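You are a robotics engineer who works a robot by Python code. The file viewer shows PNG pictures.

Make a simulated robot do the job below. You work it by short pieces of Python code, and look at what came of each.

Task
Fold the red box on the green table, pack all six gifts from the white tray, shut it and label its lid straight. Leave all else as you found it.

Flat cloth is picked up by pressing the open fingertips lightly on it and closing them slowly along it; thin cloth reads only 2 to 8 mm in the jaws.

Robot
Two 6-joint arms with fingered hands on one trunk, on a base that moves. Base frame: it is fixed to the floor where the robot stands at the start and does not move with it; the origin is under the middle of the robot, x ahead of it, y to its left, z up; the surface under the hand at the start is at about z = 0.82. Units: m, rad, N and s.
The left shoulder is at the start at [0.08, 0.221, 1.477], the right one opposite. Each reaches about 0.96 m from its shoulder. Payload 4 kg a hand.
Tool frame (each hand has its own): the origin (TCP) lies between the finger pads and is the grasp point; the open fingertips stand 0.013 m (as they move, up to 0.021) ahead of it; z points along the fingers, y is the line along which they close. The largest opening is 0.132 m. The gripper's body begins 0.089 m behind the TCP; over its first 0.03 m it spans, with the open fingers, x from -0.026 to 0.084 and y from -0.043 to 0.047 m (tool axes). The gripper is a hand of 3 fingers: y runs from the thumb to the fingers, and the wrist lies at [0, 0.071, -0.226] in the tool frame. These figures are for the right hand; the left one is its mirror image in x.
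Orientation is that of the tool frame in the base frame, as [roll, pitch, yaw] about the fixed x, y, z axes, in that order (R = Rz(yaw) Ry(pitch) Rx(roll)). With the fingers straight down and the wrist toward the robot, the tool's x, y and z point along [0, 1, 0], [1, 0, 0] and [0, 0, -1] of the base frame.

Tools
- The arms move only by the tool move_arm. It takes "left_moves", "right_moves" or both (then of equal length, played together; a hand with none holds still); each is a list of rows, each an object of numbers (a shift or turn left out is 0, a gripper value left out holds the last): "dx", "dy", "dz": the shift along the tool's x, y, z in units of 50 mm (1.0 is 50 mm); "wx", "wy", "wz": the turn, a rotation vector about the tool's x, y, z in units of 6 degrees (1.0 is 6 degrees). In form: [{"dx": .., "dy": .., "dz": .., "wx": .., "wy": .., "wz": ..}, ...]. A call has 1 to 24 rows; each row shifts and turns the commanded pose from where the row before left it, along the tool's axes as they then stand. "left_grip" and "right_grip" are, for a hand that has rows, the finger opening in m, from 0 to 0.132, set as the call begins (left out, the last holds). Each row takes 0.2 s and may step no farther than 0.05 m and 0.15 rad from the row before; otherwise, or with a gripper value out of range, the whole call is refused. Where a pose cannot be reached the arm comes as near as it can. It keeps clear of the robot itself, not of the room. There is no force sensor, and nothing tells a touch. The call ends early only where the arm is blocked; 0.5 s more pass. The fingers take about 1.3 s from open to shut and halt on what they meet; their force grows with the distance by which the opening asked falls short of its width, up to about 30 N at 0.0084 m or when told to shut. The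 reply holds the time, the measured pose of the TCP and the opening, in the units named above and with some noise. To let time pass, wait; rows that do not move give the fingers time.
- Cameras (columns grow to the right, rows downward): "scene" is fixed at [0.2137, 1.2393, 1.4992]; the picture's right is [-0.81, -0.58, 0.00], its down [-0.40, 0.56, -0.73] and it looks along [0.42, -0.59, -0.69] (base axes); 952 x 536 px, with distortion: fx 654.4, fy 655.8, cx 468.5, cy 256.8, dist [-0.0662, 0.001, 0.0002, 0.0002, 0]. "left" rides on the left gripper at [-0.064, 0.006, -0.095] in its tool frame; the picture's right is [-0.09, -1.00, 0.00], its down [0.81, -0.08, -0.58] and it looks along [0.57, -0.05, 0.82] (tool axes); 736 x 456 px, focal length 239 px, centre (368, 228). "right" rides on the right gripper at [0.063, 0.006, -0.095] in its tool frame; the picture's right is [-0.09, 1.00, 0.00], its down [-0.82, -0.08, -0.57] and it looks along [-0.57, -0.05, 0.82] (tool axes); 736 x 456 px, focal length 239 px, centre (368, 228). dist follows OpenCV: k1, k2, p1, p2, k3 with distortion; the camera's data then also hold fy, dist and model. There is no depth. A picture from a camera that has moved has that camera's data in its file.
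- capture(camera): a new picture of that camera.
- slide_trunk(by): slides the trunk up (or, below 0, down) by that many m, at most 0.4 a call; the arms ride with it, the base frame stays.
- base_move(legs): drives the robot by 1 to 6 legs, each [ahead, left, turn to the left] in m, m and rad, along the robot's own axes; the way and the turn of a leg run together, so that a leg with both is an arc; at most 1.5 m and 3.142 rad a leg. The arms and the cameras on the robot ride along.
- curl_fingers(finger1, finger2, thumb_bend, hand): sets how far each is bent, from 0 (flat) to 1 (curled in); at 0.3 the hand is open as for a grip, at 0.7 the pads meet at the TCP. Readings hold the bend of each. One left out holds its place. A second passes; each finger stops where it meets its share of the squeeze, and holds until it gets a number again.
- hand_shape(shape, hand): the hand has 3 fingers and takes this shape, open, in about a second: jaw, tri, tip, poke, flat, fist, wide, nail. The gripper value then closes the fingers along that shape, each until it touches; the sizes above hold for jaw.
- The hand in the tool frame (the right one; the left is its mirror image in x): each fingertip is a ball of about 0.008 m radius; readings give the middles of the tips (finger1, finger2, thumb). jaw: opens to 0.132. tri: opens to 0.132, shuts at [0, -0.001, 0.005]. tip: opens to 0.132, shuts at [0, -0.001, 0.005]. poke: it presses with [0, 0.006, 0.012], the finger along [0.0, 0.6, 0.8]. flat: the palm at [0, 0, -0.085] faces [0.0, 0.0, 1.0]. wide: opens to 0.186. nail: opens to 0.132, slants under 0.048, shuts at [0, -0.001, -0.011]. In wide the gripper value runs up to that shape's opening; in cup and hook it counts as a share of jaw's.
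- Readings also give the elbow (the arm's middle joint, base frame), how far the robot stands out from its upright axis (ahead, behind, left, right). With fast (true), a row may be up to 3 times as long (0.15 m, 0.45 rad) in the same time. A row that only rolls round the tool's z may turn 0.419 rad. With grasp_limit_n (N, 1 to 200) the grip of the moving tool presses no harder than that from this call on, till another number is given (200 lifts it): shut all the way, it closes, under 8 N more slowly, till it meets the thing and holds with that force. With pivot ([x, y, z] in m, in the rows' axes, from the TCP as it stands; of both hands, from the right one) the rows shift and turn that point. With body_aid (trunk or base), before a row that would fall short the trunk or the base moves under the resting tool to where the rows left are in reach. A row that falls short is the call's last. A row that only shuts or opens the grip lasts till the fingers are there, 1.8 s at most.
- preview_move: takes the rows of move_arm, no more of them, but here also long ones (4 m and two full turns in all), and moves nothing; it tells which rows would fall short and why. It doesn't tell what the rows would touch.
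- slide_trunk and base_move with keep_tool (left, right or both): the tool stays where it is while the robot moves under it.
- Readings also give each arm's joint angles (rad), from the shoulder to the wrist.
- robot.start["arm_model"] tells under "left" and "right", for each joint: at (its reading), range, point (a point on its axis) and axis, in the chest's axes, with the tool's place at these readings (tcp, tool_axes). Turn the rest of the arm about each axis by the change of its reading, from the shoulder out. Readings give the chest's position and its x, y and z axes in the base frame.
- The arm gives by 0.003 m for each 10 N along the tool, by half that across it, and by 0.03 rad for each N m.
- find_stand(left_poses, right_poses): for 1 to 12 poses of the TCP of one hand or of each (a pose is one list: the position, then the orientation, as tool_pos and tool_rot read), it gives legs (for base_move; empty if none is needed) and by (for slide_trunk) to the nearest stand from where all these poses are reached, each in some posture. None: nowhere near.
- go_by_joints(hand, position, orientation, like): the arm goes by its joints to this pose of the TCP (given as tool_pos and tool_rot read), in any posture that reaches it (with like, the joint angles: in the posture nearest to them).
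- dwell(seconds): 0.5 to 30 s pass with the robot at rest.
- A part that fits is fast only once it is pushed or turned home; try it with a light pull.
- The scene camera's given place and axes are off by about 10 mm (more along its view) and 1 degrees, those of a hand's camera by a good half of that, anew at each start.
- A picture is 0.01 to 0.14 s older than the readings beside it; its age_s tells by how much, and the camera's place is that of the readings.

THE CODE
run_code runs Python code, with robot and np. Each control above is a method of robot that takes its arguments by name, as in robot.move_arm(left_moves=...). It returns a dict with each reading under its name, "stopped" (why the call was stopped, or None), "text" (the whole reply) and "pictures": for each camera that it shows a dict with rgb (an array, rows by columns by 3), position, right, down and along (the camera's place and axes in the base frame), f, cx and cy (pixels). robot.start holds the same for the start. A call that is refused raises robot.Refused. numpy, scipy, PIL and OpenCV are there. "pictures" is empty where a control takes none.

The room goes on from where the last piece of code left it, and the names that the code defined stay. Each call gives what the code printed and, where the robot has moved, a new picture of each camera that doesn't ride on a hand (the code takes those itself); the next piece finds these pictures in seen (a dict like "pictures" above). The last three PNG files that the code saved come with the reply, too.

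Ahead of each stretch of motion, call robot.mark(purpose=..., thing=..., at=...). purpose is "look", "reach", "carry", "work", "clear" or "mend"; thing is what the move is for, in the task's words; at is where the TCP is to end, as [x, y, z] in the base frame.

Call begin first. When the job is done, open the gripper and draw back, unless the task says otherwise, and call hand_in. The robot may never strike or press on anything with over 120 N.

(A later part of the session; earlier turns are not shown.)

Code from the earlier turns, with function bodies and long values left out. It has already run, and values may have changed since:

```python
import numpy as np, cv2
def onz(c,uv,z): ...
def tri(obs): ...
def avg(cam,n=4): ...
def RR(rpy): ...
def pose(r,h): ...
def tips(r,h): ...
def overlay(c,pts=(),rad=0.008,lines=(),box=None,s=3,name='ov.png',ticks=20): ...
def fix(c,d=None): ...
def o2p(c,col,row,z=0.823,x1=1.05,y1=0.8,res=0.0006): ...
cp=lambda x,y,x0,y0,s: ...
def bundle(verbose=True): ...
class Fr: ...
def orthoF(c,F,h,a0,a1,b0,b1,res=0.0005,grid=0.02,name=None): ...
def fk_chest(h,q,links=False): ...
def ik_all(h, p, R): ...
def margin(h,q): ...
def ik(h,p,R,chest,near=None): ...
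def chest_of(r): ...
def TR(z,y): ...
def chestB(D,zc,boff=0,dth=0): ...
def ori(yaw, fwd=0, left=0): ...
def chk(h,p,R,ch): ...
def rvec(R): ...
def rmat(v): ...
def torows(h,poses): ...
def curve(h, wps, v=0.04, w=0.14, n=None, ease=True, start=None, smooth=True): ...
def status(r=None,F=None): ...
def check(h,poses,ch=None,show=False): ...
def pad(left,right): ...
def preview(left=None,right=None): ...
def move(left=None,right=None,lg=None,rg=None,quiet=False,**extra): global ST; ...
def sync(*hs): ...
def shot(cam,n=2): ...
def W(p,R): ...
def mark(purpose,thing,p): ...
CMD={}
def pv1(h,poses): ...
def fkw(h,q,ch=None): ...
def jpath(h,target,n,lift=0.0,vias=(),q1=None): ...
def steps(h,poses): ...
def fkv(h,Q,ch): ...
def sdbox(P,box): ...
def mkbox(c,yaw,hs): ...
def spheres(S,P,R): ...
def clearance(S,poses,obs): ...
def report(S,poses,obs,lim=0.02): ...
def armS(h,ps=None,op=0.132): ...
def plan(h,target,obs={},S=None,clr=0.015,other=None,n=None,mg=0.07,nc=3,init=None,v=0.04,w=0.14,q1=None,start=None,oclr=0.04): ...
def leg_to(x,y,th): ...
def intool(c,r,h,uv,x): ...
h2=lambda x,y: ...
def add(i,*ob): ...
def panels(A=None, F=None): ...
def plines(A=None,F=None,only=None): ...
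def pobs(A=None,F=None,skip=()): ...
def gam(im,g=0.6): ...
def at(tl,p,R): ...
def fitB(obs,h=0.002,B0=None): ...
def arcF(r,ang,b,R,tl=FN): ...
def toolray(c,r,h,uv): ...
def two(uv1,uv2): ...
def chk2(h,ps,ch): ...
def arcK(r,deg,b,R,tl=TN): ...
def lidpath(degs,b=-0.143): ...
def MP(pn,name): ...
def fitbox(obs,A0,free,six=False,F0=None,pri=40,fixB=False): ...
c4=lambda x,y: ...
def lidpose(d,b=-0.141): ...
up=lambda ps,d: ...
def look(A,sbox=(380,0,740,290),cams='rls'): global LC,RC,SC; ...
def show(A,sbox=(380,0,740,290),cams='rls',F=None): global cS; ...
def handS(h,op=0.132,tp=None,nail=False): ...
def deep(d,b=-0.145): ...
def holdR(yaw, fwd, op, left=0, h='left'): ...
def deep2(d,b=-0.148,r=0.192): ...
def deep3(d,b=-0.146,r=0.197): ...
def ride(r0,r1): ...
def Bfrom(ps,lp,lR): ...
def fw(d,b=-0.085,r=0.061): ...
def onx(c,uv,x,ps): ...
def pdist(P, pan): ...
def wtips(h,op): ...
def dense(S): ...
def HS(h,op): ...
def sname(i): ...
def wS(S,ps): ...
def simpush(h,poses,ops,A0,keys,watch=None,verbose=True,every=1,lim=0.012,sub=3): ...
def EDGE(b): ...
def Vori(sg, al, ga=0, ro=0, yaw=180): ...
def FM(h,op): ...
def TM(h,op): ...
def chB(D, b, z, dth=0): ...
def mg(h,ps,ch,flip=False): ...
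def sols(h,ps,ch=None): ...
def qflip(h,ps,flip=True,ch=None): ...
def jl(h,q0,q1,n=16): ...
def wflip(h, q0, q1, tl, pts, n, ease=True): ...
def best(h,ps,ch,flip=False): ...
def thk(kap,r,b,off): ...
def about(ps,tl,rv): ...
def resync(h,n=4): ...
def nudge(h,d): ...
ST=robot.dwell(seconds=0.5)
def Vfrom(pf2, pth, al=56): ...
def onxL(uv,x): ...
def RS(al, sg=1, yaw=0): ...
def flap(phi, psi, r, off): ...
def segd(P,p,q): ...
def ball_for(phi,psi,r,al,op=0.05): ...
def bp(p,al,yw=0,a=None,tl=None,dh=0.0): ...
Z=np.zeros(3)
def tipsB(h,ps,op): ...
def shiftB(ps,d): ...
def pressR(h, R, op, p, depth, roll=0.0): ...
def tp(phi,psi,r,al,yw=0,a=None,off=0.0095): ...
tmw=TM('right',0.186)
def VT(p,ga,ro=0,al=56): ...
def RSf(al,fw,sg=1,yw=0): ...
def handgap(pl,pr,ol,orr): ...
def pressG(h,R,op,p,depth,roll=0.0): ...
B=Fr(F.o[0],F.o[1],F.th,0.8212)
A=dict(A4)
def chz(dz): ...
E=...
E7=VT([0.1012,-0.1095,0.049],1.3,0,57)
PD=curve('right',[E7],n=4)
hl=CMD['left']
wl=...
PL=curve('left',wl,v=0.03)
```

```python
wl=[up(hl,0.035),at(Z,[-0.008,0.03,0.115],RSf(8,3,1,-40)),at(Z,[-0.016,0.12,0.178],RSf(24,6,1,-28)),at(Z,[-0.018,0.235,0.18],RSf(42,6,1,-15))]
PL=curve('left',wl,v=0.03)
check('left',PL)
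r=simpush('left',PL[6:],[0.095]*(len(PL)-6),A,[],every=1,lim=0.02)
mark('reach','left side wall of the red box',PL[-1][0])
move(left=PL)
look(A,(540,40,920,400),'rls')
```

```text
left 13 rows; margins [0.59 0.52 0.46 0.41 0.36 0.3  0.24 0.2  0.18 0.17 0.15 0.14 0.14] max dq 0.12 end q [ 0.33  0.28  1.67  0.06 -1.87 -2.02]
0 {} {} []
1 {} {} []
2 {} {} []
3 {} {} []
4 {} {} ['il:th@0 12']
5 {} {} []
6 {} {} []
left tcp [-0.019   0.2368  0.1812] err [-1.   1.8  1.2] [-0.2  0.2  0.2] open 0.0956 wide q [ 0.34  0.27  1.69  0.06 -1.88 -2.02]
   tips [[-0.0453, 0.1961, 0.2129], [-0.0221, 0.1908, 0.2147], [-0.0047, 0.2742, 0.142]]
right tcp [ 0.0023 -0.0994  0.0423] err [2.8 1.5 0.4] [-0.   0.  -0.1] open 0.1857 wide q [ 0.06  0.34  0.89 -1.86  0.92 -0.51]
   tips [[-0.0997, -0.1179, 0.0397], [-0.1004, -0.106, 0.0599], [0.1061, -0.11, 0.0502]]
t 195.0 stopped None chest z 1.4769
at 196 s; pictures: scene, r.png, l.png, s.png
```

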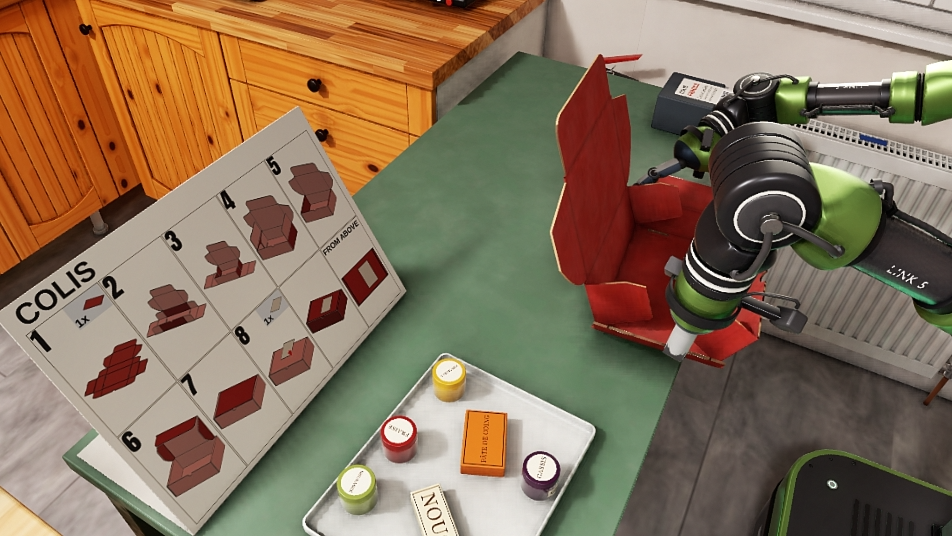

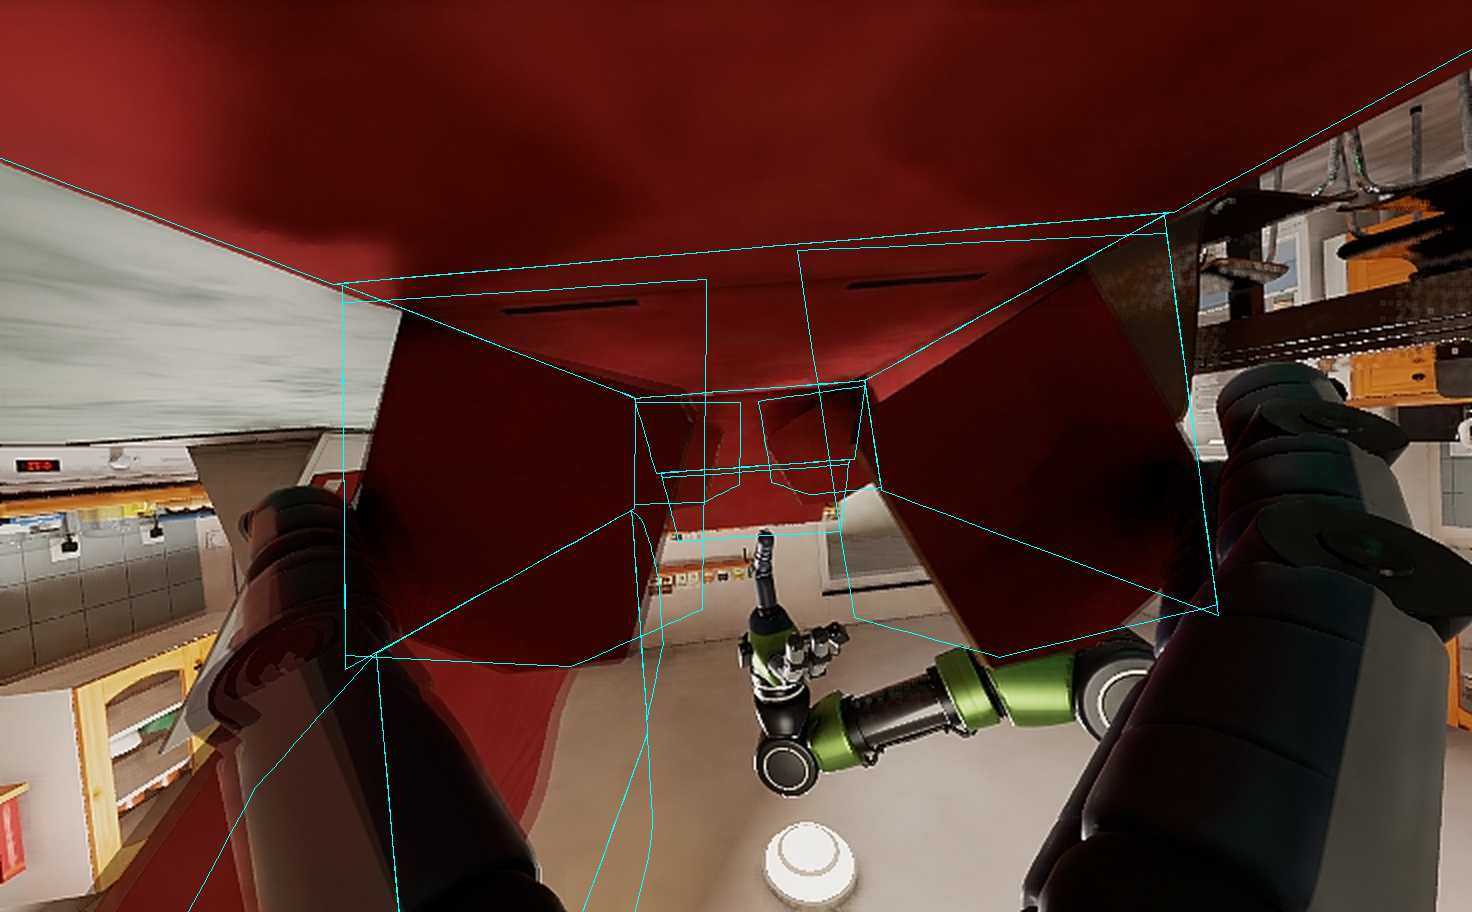

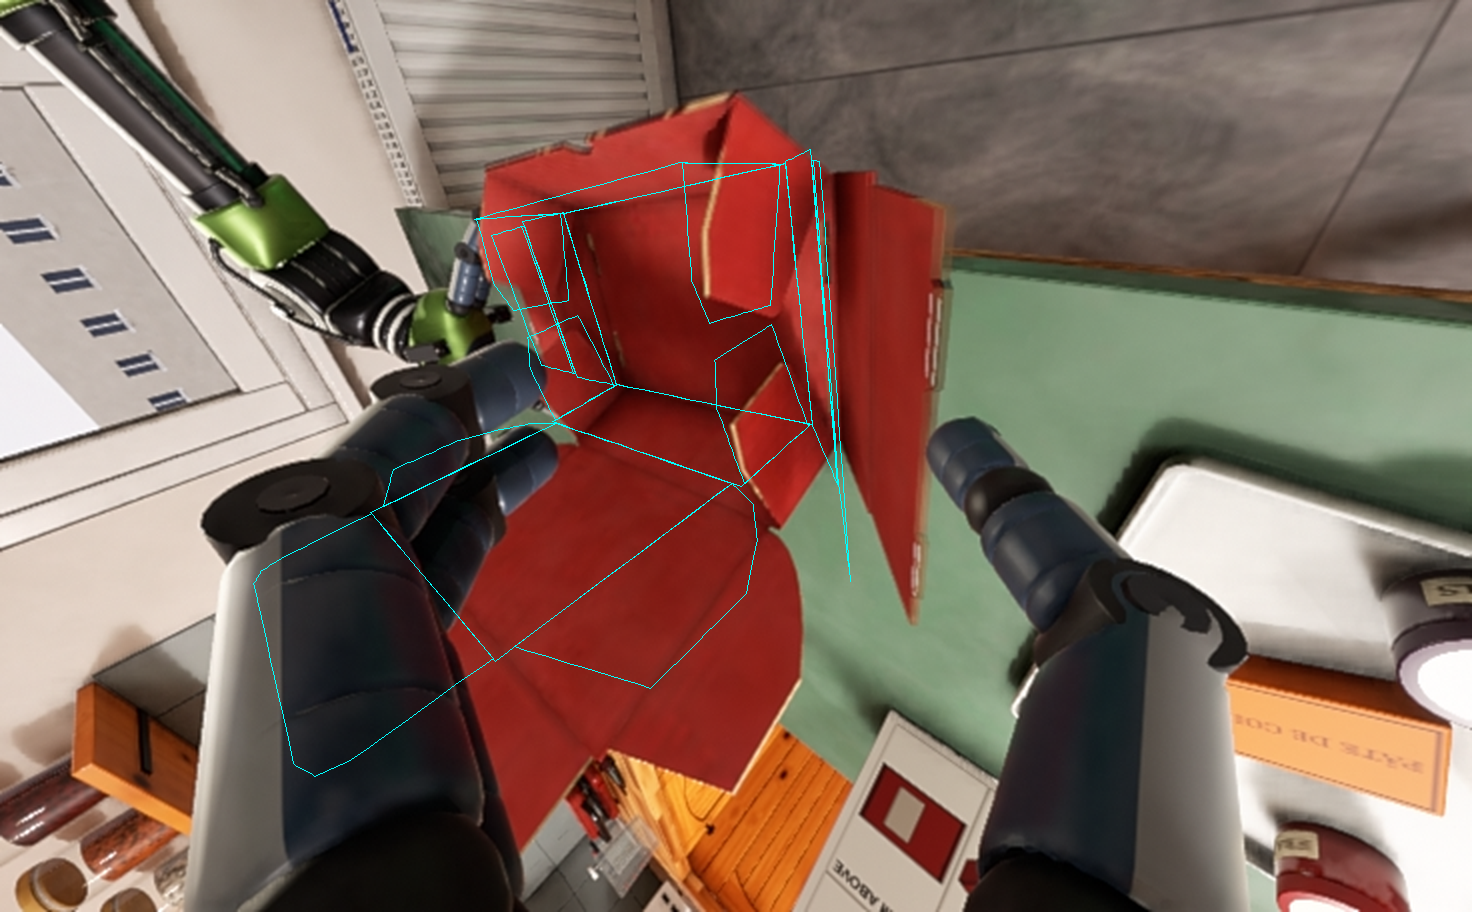

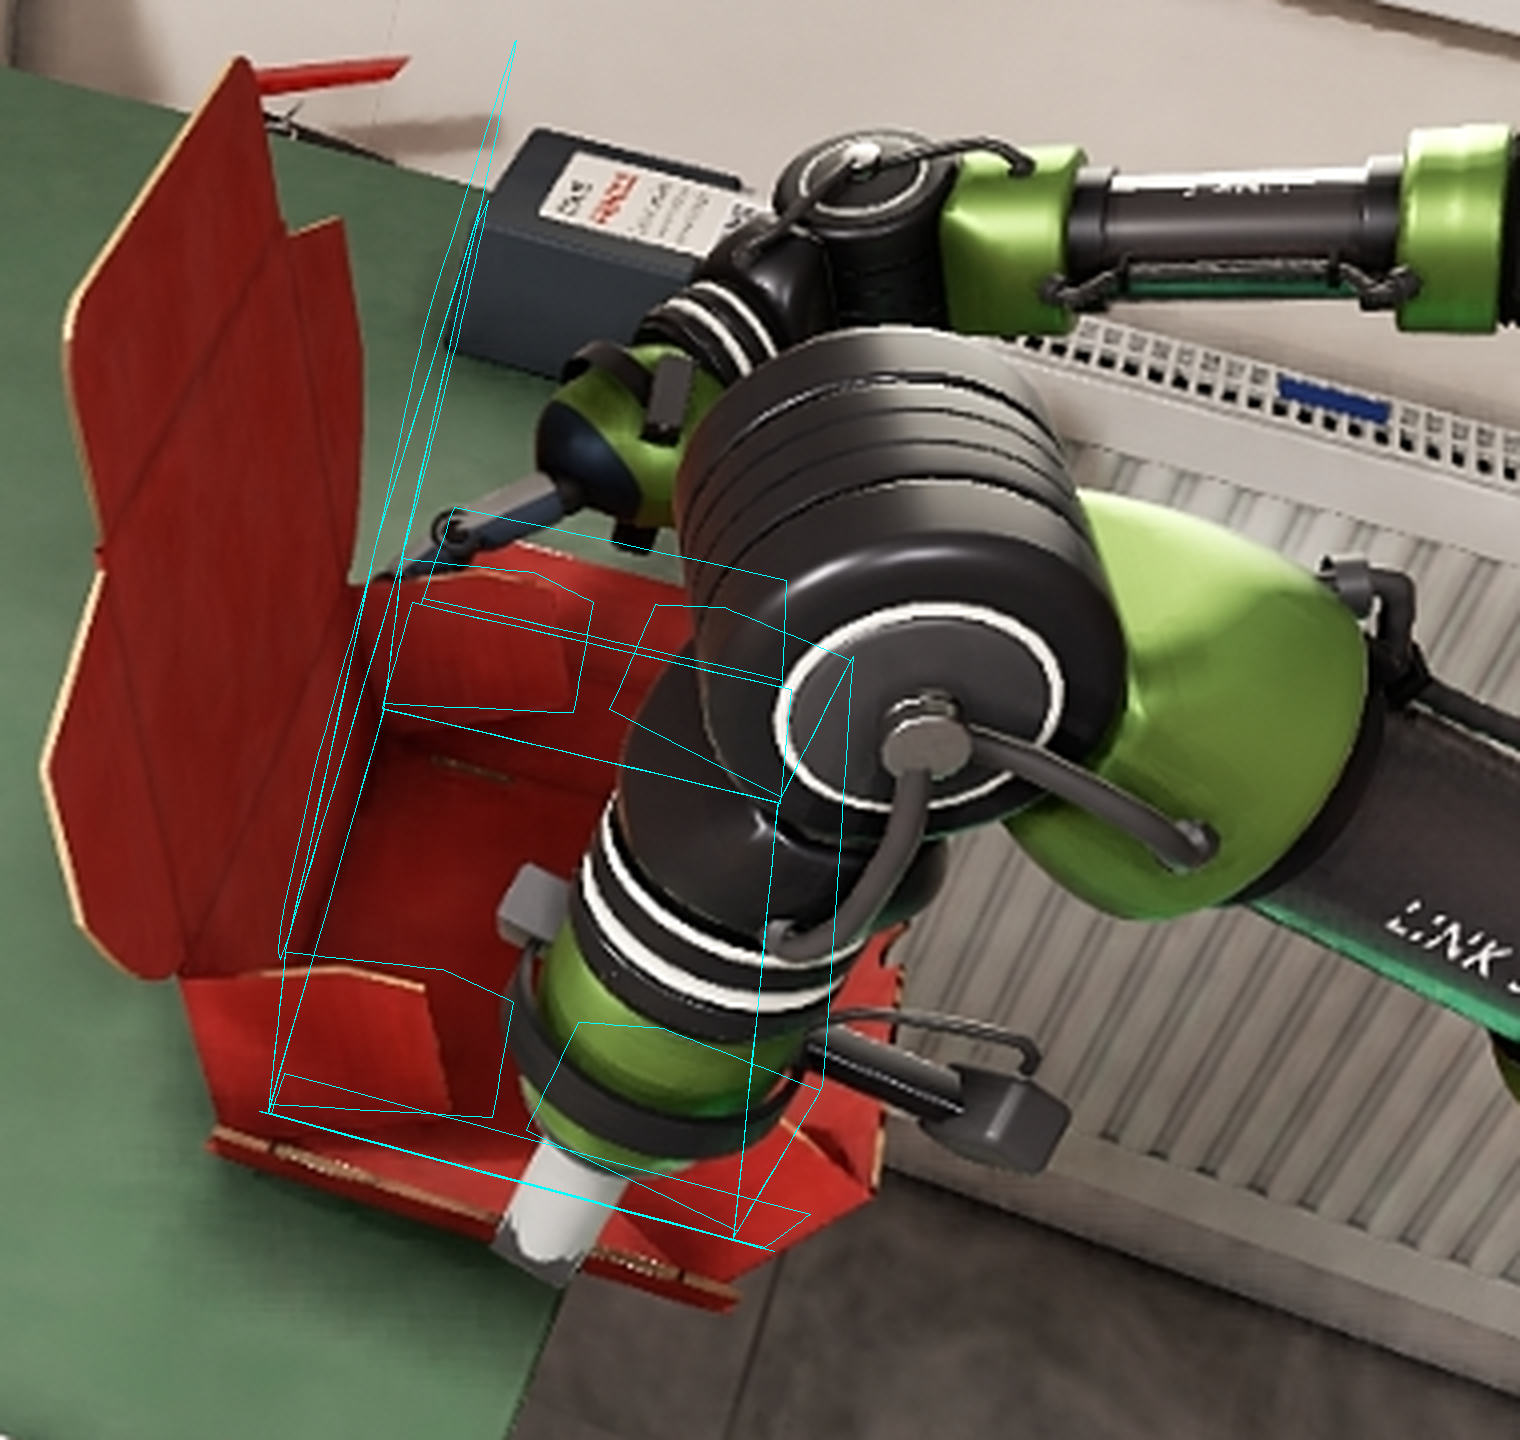

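```python
look(None,(440,40,920,440),'rls')
```

```text
at 196 s; pictures: r.png, l.png, s.png
```

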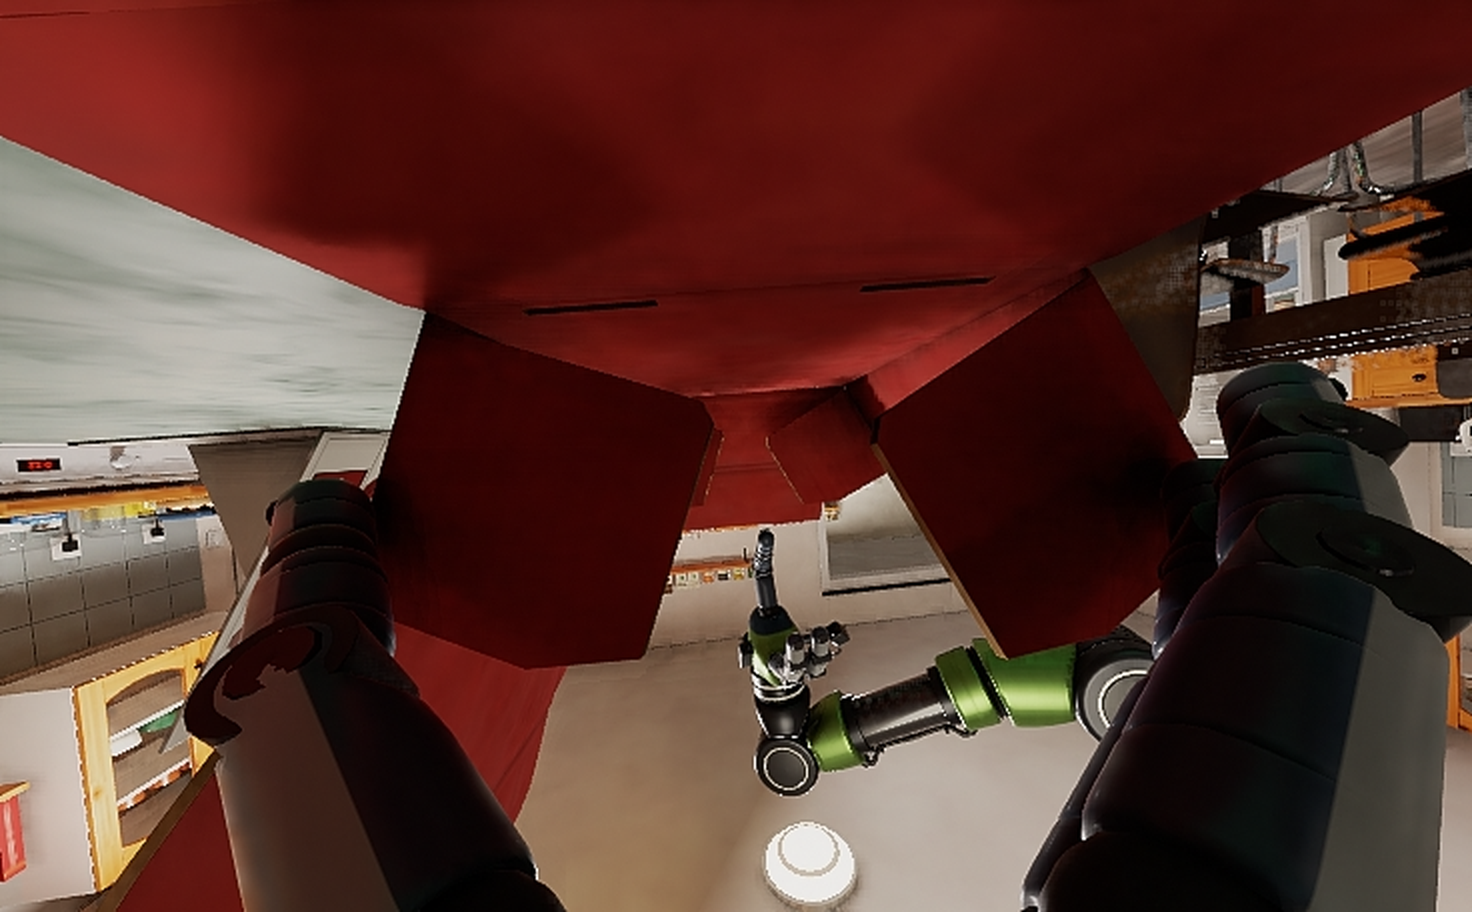

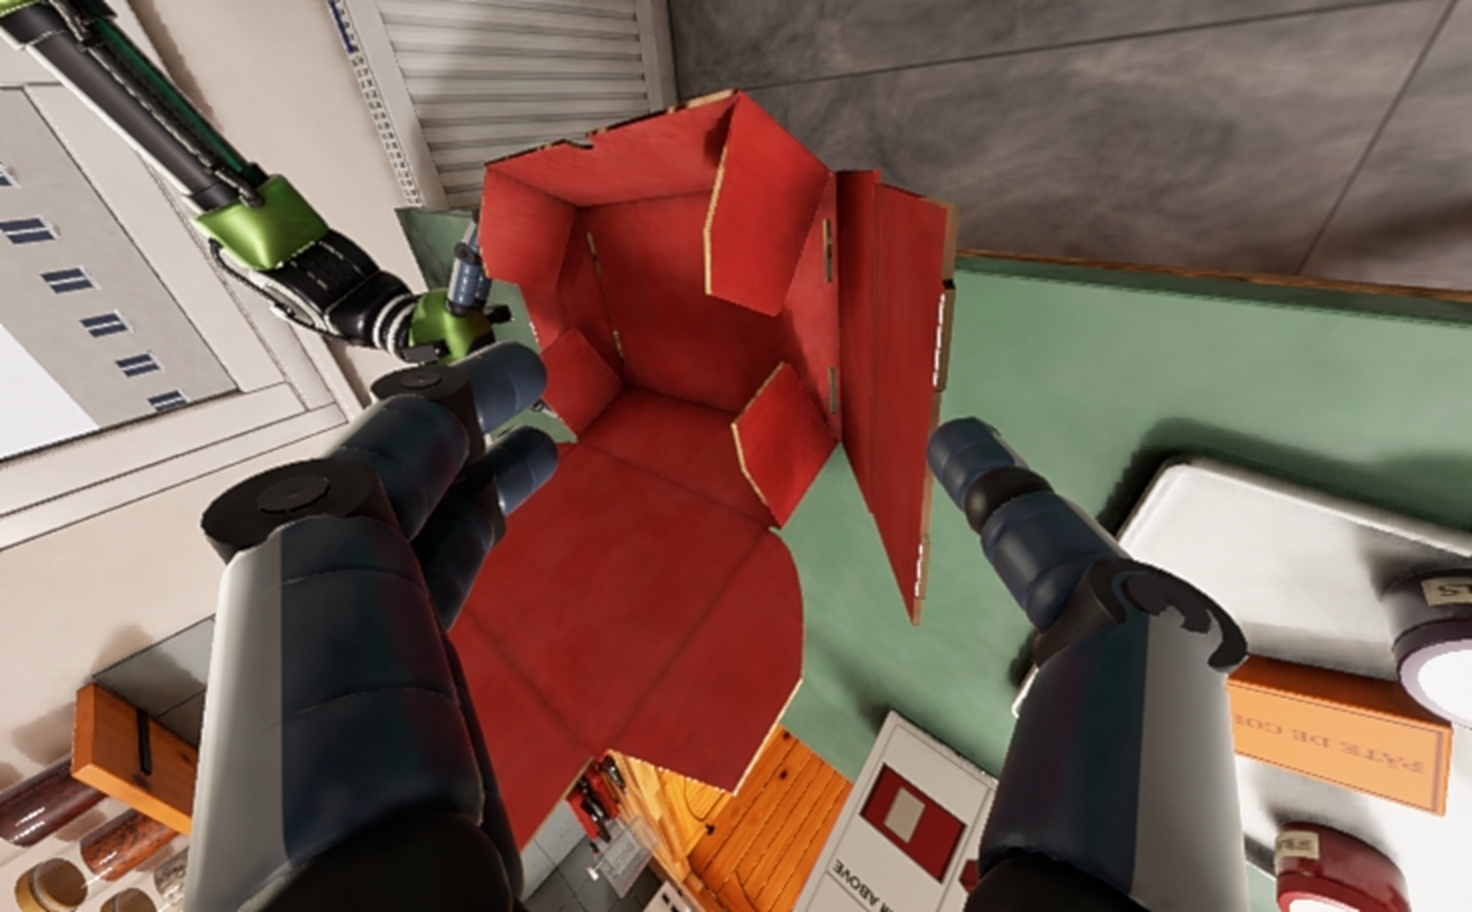

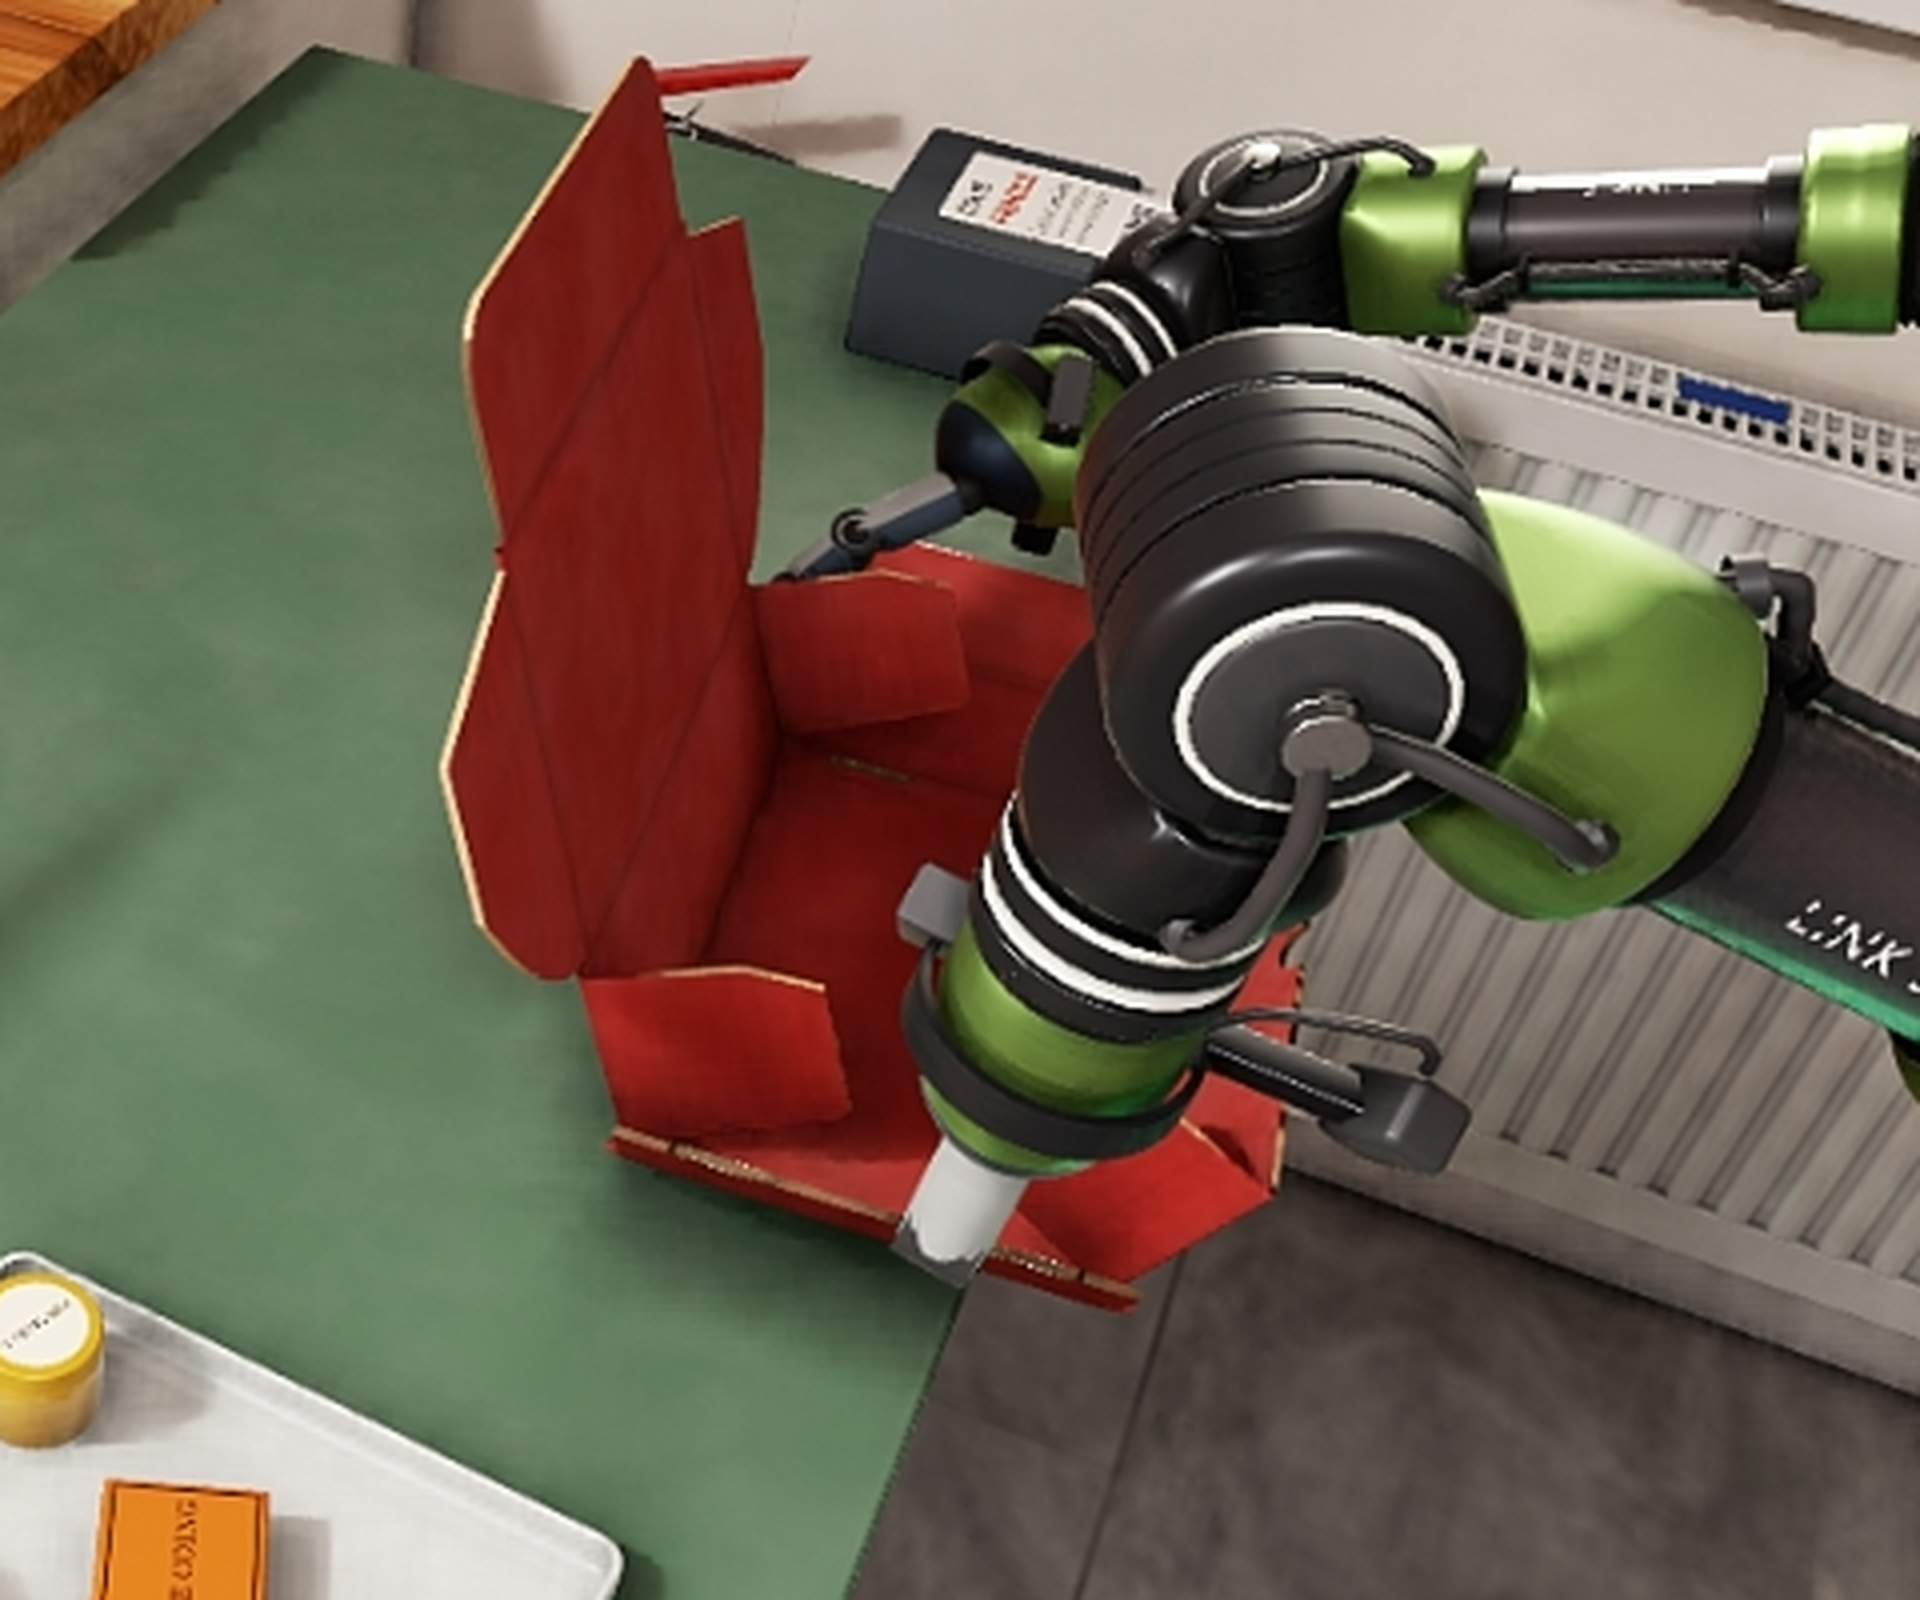

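```python
obs=[(RC,h2(591,307),'rf'),(RC,h2(926,285),'rn'),(LC,h2(828,251),'ln'),(LC,h2(832,390),'lf'),(LC,h2(593,245),'rn'),(LC,h2(619,345),'rf'),(SC,(440+873/4,40+769/4),'rf')]
print(cS(873,769))
obs+=[(SC,cS(1140,1296),('il',0.0775,0.0755)),(SC,cS(615,1132),('il',0.0775,-0.0755)),
 (SC,cS(1272,1190),('front',0.078,-0.1215)),(SC,cS(580,978),('back',0.079,0.1215)),(SC,cS(750,588),('back',0.079,-0.1215)),(SC,cS(823,987),('ekl',0.077,-0.059)),
 (LC,h2(738,92),('front',0.078,-0.1215)),(LC,h2(485,165),('front',0.078,0.1215)),(LC,h2(778,527),('back',0.079,0.1215)),(LC,h2(955,207),('il',0.0775,0.0755)),(LC,h2(917,625),('il',0.0775,-0.0755)),
 (LC,h2(708,293),('efl',0.077,0.059)),(LC,h2(735,792),('dl',0.07,-0.125)),
 (RC,h2(645,657),('ekr',0.077,0.059)),(RC,h2(525,668),('ekr',0.052,0.072)),(RC,h2(1003,657),('efr',0.077,-0.059))]
A3=dict(A); A3.update({'k':68,'f':62})
F,A4=fitbox(obs,A3,['f','k','sl','il','efl','ekl','lid','efr','ekr'],pri=400)
print(np.round(B.l(F.o),4))
B=Fr(F.o[0],F.o[1],F.th,0.8212); A=dict(A4)
show(A,(440,40,920,440),'rl')
status()
print([ (b,round(float(EDGE(b)),4)) for b in (-0.28,-0.12,0,0.13,0.2,0.29,0.42)])
for p in [(0.463,0.066,0.893),(0.4305,0.041,0.896),(0.565,0.078,0.893)]: print(np.round(B.l(np.array(p)),3))
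for op in (0.186,0.177,0.17,0.13,0.08,0.04,0.02):
    S=HS('right',op); print(op,'f',np.round(S[[31+30,31+26,31+21,31+12],1:3],4).tolist(),'th',np.round(S[[92,88,83,74],1:3],4).tolist())
```

```text
[657.75 231.75]
Fr(0.3527,0.4930,12.07 deg) h,roll,pitch -0.0 [-0.  0.] {'k': 68.5, 'lid': 2.6, 'f': 62.8, 'efr': 70.9, 'ekr': 75.4, 'efl': 101.0, 'ekl': 102.3, 'sl': 40.4, 'tl': 5.0, 'il': 10.2}
  res [0.8 1.  0.4 0.3 3.3 1.1 0.2 0.9 0.6 0.5 1.7 1.8 0.4 1.1 1.4 1.5 0.3 1.1 0.2 0.4 2.6 0.8 0.4]
[ 0.0026  0.0261 -0.    ]
left tcp [-0.0331  0.2093  0.1812] err [-1.1  1.8  1.2] [-0.2  0.2  0.2] open 0.0956 wide q [ 0.34  0.27  1.69  0.06 -1.88 -2.02]
   tips [[-0.0571, 0.1672, 0.2129], [-0.0337, 0.1631, 0.2147], [-0.0209, 0.2474, 0.142]]
right tcp [ 0.0066 -0.1253  0.0423] err [2.8 1.6 0.4] [-0.   0.  -0.1] open 0.1857 wide q [ 0.06  0.34  0.89 -1.86  0.92 -0.51]
   tips [[-0.0943, -0.1493, 0.0397], [-0.0956, -0.1375, 0.0599], [0.1107, -0.1302, 0.0502]]
t 195.0 stopped None chest z 1.4769
[(-0.28, -0.0749), (-0.12, -0.0616), (0, -0.0516), (0.13, -0.0407), (0.2, -0.0349), (0.29, -0.0274), (0.42, -0.0166)]
[ 0.019 -0.441  0.072]
[-0.018 -0.458  0.075]
[ 0.121 -0.45   0.072]
0.186 f [[0.1005, -0.012], [0.0947, -0.0225], [0.0874, -0.0356], [0.0688, -0.0629]] th [[-0.1015, -0.013], [-0.0967, -0.0241], [-0.0908, -0.0378], [-0.0724, -0.0652]]
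0.177 f [[0.096, -0.0085], [0.0905, -0.0192], [0.0836, -0.0325], [0.0662, -0.0605]] th [[-0.097, -0.0095], [-0.0929, -0.0208], [-0.0877, -0.0349], [-0.0708, -0.0632]]
0.17 f [[0.0925, -0.0058], [0.0868, -0.0164], [0.0798, -0.0296], [0.0629, -0.058]] th [[-0.0935, -0.0068], [-0.0897, -0.0182], [-0.0851, -0.0324], [-0.0692, -0.0614]]
0.13 f [[0.0725, 0.005], [0.0681, -0.0065], [0.0627, -0.0207], [0.0509, -0.0515]] th [[-0.0735, 0.004], [-0.0724, -0.008], [-0.071, -0.0229], [-0.0617, -0.0545]]
0.08 f [[0.0475, 0.005], [0.051, -0.0065], [0.0554, -0.0208], [0.0561, -0.0538]] th [[-0.0485, 0.004], [-0.0533, -0.0071], [-0.0592, -0.0208], [-0.0606, -0.0538]]
0.04 f [[0.0275, 0.005], [0.0335, -0.0055], [0.0409, -0.0184], [0.0483, -0.0506]] th [[-0.0285, 0.004], [-0.0358, -0.0056], [-0.0449, -0.0175], [-0.0533, -0.0494]]
0.02 f [[0.0175, 0.005], [0.0241, -0.0051], [0.0323, -0.0176], [0.0423, -0.049]] th [[-0.0185, 0.004], [-0.0266, -0.005], [-0.0365, -0.0161], [-0.0478, -0.0471]]
at 196 s; pictures: r.png, l.png
```

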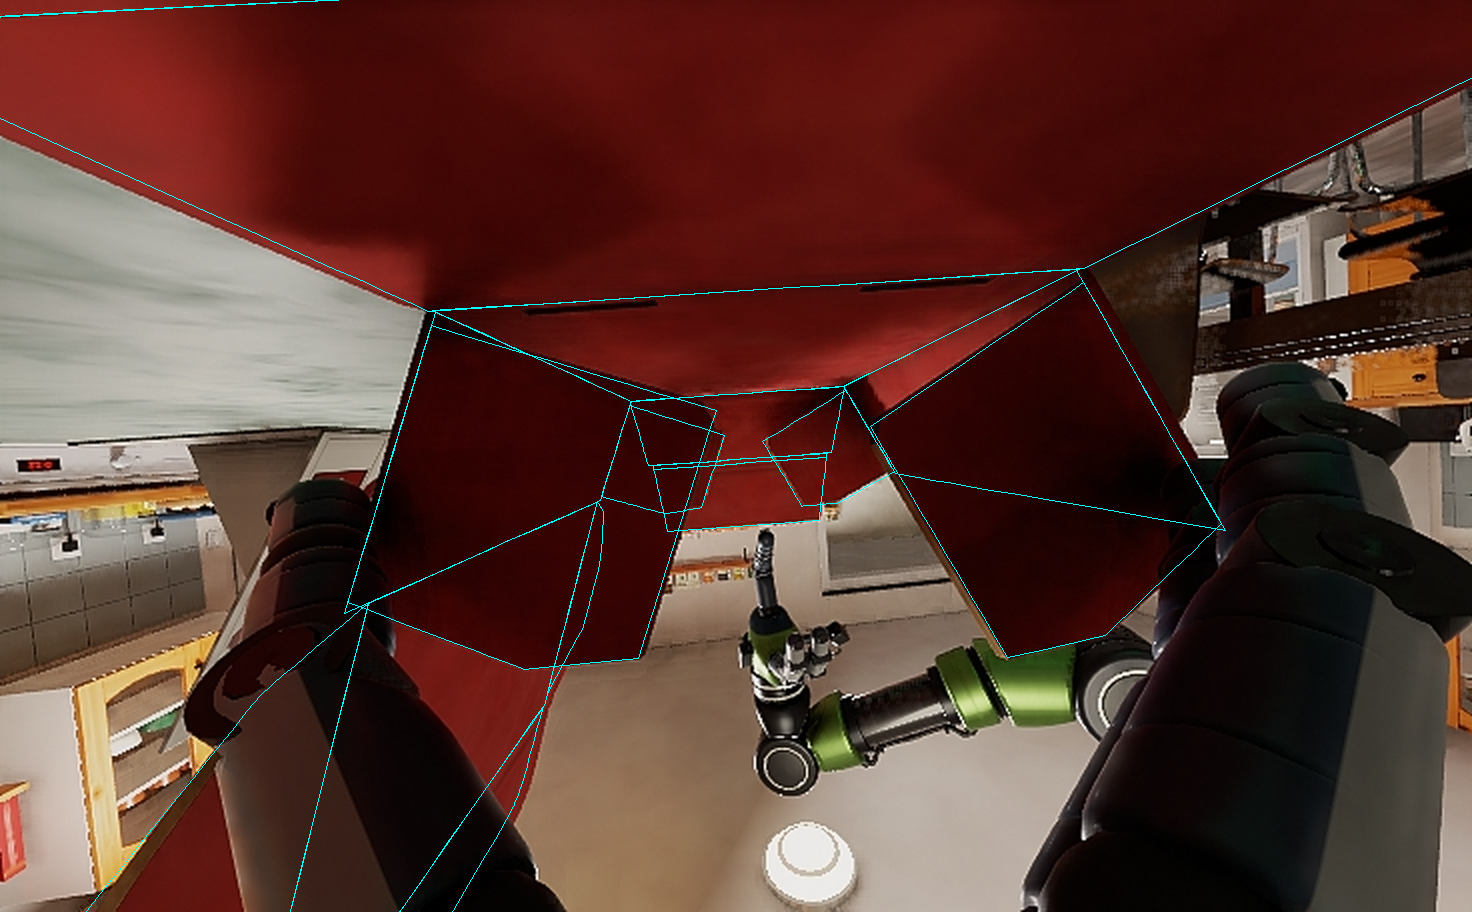

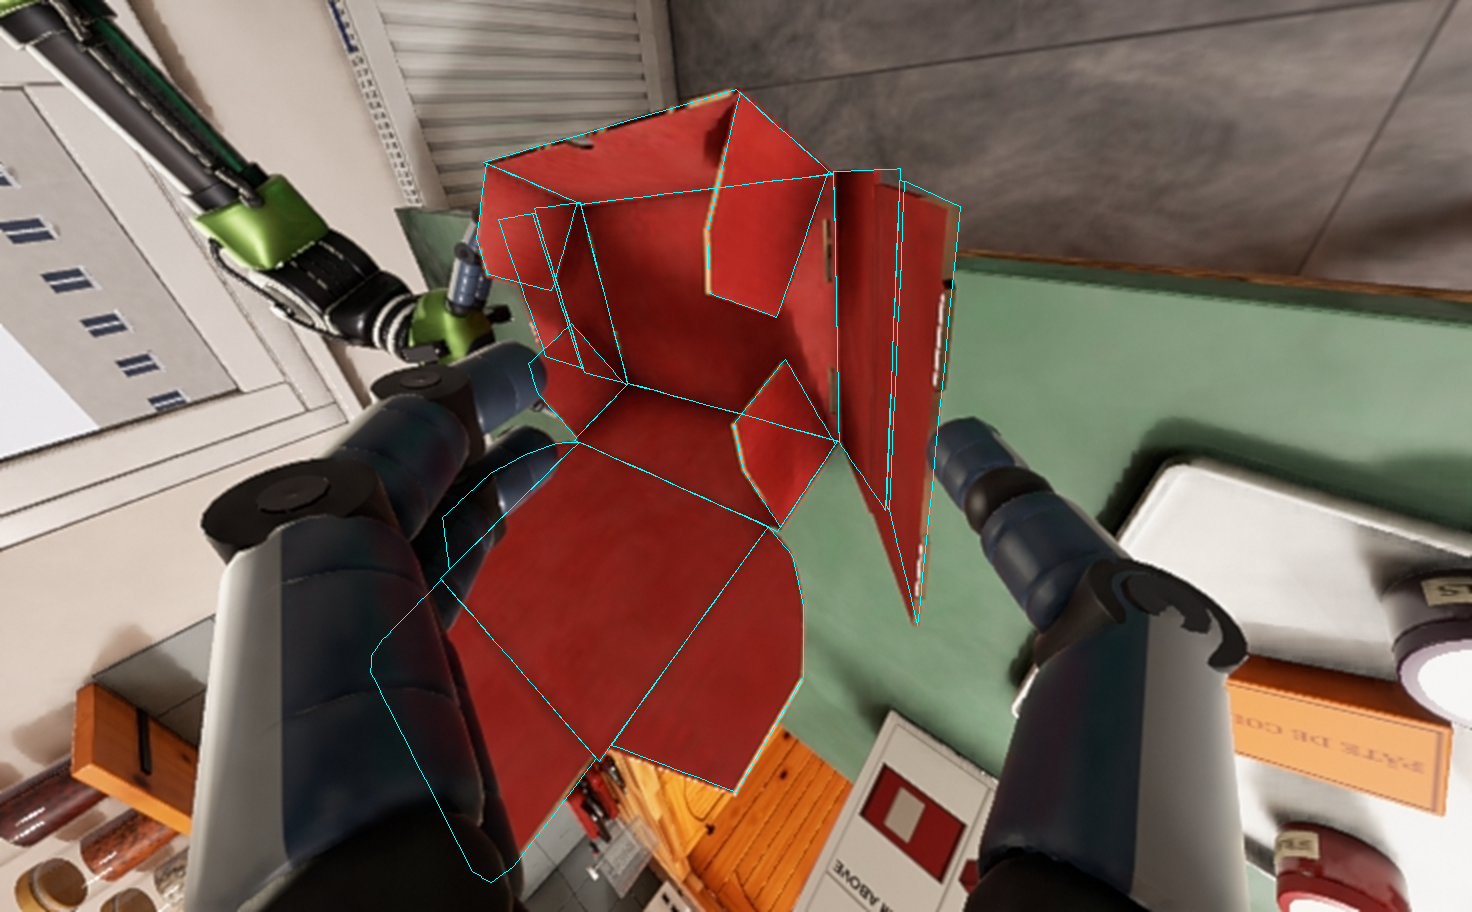

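```python
from scipy.optimize import least_squares
A.update({'sl':46,'tl':4,'il':4})
def dense(S):
    out=[]
    for i in range(3):
        s=S[31*i:31*i+31]; t=np.linspace(0,30,121)
        out.append(np.stack([np.interp(t,np.arange(31),s[:,j]) for j in range(4)],1))
    return out
def eartop(Pn,name):
    v=np.array([B.l(x) for x in Pn[name][0]]); return v[[4,3,2]]
def gap3(sp,poly):
    best_=(9,None)
    for i in range(len(poly)-1):
        d=segd(sp[:,:3],poly[i],poly[i+1])-sp[:,3]; k=int(d.argmin())
        if d[k]<best_[0]: best_=(d[k],sp[k,:3])
    return best_
def CR(a,b,h,tau,ro): return at(Z,[a,b,h],rmat(np.array([0,np.radians(ro),0]))@Vori(1,tau))
def clamp(op,f,k,a,b,tau=81):
    Ax=dict(A); Ax.update({'f':f,'k':k}); Pn=panels(Ax,B); D=dense(HS('right',op))
    ef,ek=eartop(Pn,'efr'),eartop(Pn,'ekr')
    def sp(x,i):
        R=rmat(np.array([0,np.radians(x[1]),0]))@Vori(1,tau); s=D[i].copy(); s[:,:3]=s[:,:3]@R.T+[a,b,x[0]]; return s
    res=lambda x:[gap3(sp(x,0),ef)[0],gap3(sp(x,2),ek)[0]]
    x=least_squares(res,[0.115,0],x_scale=[0.01,3]).x
    return x,np.round(gap3(sp(x,0),ef)[1],3),np.round(gap3(sp(x,2),ek)[1],3),np.round(ef[1:],3).tolist(),np.round(ek[1:],3).tolist()
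print(np.round(Vori(1,81)@wtips('right',0.1)[0],3))
for op,f,k in [(0.13,63,55),(0.095,71,66),(0.06,80,77),(0.03,87,86)]:
    print(op,*clamp(op,f,k,0.0,-0.122))
for ps in (CR(0,-0.122,0.085,81,5),CR(0,-0.122,0.085,81,-5),CR(0,-0.122,0.12,81,0)): print(best('right',ps,chest_of(ST),True))
```

```text
[-0.058  0.003 -0.013]
0.13 [0.1017 3.8892] [-0.065 -0.139  0.096] [ 0.072 -0.136  0.099] [[-0.07, -0.139, 0.088], [-0.043, -0.147, 0.087]] [[0.081, -0.135, 0.089], [0.054, -0.141, 0.093]]
Traceback (most recent call last):
  File "code153", line 28, in <module>
    print(op,*clamp(op,f,k,0.0,-0.122))
              ~~~~~^^^^^^^^^^^^^^^^^^^
  File "code153", line 19, in clamp
    Ax=dict(A); Ax.update({'f':f,'k':k}); Pn=panels(Ax,B); D=dense(HS('right',op))
                                                                   ~~^^^^^^^^^^^^
  File "code65", line 22, in HS
    if k not in _hs: _hs[k]=dense(handS(h,tp=wtips(h,op)))
                            ~~~~~^^^^^^^^^^^^^^^^^^^^^^^^^
  File "code153", line 7, in dense
    out.append(np.stack([np.interp(t,np.arange(31),s[:,j]) for j in range(4)],1))
                         ~~~~~~~~~^^^^^^^^^^^^^^^^^^^^^^^^
ValueError: fp and xp are not of the same length.
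at 196 s; pictures: none, as the robot has not moved
```

```python
dense4=dense
raw=handS('right',tp=wtips('right',0.13)); print(np.shape(raw)); 
raw=np.array(raw); ref=HS('right',0.13); print(ref.shape)
print(np.round(raw[:12],4)); print(np.round(ref[:7],4))
```

```text
(38, 4)
(98, 4)
[[ 0.013   0.032  -0.101   0.0115]
 [ 0.0129  0.0368 -0.0883  0.0111]
 [ 0.0128  0.0417 -0.0757  0.0107]
 [ 0.0126  0.0465 -0.063   0.0102]
 [ 0.0125  0.0509 -0.0515  0.0099]
 [ 0.0124  0.055  -0.0408  0.0095]
 [ 0.0123  0.059  -0.0303  0.0092]
 [ 0.0122  0.0627 -0.0207  0.0088]
 [ 0.0122  0.0659 -0.0122  0.0086]
 [ 0.0121  0.0692 -0.0036  0.0083]
 [ 0.012   0.0725  0.005   0.008 ]
 [-0.013   0.032  -0.101   0.0115]]
[[ 0.013   0.032  -0.101   0.0115]
 [ 0.013   0.0336 -0.0968  0.0114]
 [ 0.0129  0.0352 -0.0926  0.0112]
 [ 0.0129  0.0368 -0.0883  0.0111]
 [ 0.0128  0.0385 -0.0841  0.0109]
 [ 0.0128  0.0401 -0.0799  0.0108]
 [ 0.0128  0.0417 -0.0757  0.0107]]
at 196 s; pictures: none, as the robot has not moved
```

```python
def dense(S):
    S=np.array(S); out=[]
    for i in range(3):
        s=S[11*i:11*i+11]; t=np.linspace(0,10,31)
        out.append(np.stack([np.interp(t,np.arange(11),s[:,j]) for j in range(4)],1))
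    return np.vstack(out+[S[33:]])
print(np.abs(dense(raw)-ref).max())
def clamp(op,f,k,a,b,tau=81):
    Ax=dict(A); Ax.update({'f':f,'k':k}); Pn=panels(Ax,B); D=dense4(HS('right',op))
    ef,ek=eartop(Pn,'efr'),eartop(Pn,'ekr')
    def sp(x,i):
        R=rmat(np.array([0,np.radians(x[1]),0]))@Vori(1,tau); s=D[i].copy(); s[:,:3]=s[:,:3]@R.T+[a,b,x[0]]; return s
    res=lambda x:[gap3(sp(x,0),ef)[0],gap3(sp(x,2),ek)[0]]
    x=least_squares(res,[0.115,0],x_scale=[0.01,3]).x
    return np.round(x,4),np.round(gap3(sp(x,0),ef)[1],3),np.round(gap3(sp(x,2),ek)[1],3),np.round(ef[1:],3).tolist(),np.round(ek[1:],3).tolist()
for op,f,k in [(0.13,63,55),(0.095,71,66),(0.06,80,77),(0.03,87,86)]:
    print(op,*clamp(op,f,k,0.0,-0.122))
for ps in (CR(0,-0.122,0.085,81,5),CR(0,-0.122,0.075,81,9),CR(0,-0.122,0.12,81,0),CR(0.01,-0.17,0.11,75,0)): print(best('right',ps,chest_of(ST),True))
```

```text
0.0
0.13 [0.1017 3.8892] [-0.065 -0.139  0.096] [ 0.072 -0.136  0.099] [[-0.07, -0.139, 0.088], [-0.043, -0.147, 0.087]] [[0.081, -0.135, 0.089], [0.054, -0.141, 0.093]]
0.095 [0.0991 4.7324] [-0.059 -0.137  0.094] [ 0.061 -0.134  0.096] [[-0.058, -0.139, 0.086], [-0.031, -0.147, 0.081]] [[0.064, -0.135, 0.088], [0.037, -0.141, 0.086]]
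0.06 [0.0946 5.8731] [-0.046 -0.137  0.089] [ 0.048 -0.134  0.092] [[-0.045, -0.139, 0.081], [-0.02, -0.147, 0.072]] [[0.048, -0.135, 0.083], [0.022, -0.141, 0.076]]
0.03 [0.0892 8.6832] [-0.035 -0.137  0.085] [ 0.037 -0.135  0.086] [[-0.036, -0.139, 0.076], [-0.011, -0.147, 0.064]] [[0.036, -0.135, 0.077], [0.011, -0.141, 0.066]]
[ 0.12  0.41  0.65 -1.48  1.05 -0.53] m=0.61
[ 0.11  0.45  0.56 -1.5   1.04 -0.5 ] m=0.53
[ 0.12  0.32  0.89 -1.5   1.05 -0.45] m=0.85
[ 0.2   0.37  0.85 -1.62  1.09 -0.46] m=0.82
at 196 s; pictures: none, as the robot has not moved
```

```python
pr=CMD['right']
w1=about(shiftB(pr,[0.010,0,-0.003]),tmw,[0,0,0])
R1=rmat(np.array([0,0,np.radians(3)]))
th0=B.l(pr[0]+pr[1]@tmw); print(th0)
Rb=B.R.T@pr[1]
wr=[at(tmw,th0+[0.008,0,-0.003],rmat(np.array([0,0,np.radians(1.5)]))@Rb),at(tmw,th0+[0.015,-0.004,-0.006],rmat(np.array([0,0,np.radians(2.5)]))@Rb),at(tmw,th0+[0.012,-0.025,0.002],rmat(np.array([0,0,np.radians(1)]))@Vori(1,60)),CR(0.006,-0.165,0.075,67,1)]
PR=curve('right',wr[:2],n=4)+curve('right',wr[2:],n=5,start=wr[1])
check('right',PR)
A5=dict(A); A5['k']=55
r=simpush('right',PR[3:],[0.186]*6,A5,[],every=1,lim=0.012)
mark('mend','back wall of the red box',PR[-1][0])
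move(right=PR)
A['k']=56
look(A,(440,40,920,440),'rl')
```

```text
[ 0.1058 -0.13    0.049 ]
right 9 rows; margins [0.82 0.75 0.68 0.64 0.67 0.76 0.79 0.83 0.86] max dq 0.08 end q [ 0.17  0.34  0.9  -1.74  1.02 -0.46]
0 {} {} ['back:th@0 6', 'efr:f2@0 9', 'ekr:th@0 5']
1 {} {} ['back:th@0 10', 'efr:f2@0 9', 'ekr:th@0 8']
2 {} {} ['efr:f2@0 9']
3 {} {} []
4 {} {} []
5 {} {} []
left tcp [-0.0333  0.2093  0.1813] err [-1.3  1.8  1.3] [-0.2  0.3  0.3] open 0.0956 wide q [ 0.34  0.27  1.69  0.06 -1.88 -2.02]
   tips [[-0.0572, 0.1672, 0.213], [-0.0338, 0.1632, 0.2148], [-0.0212, 0.2475, 0.1421]]
right tcp [ 0.0057 -0.166   0.0744] err [-0.3 -1.  -0.6] [-0.1 -0.3 -0.3] open 0.185 wide q [ 0.18  0.33  0.9  -1.74  1.02 -0.47]
   tips [[-0.0968, -0.1812, 0.0703], [-0.0953, -0.1721, 0.0914], [0.1092, -0.1804, 0.0787]]
t 198.7 stopped None chest z 1.4769
at 199 s; pictures: scene, r.png, l.png
```

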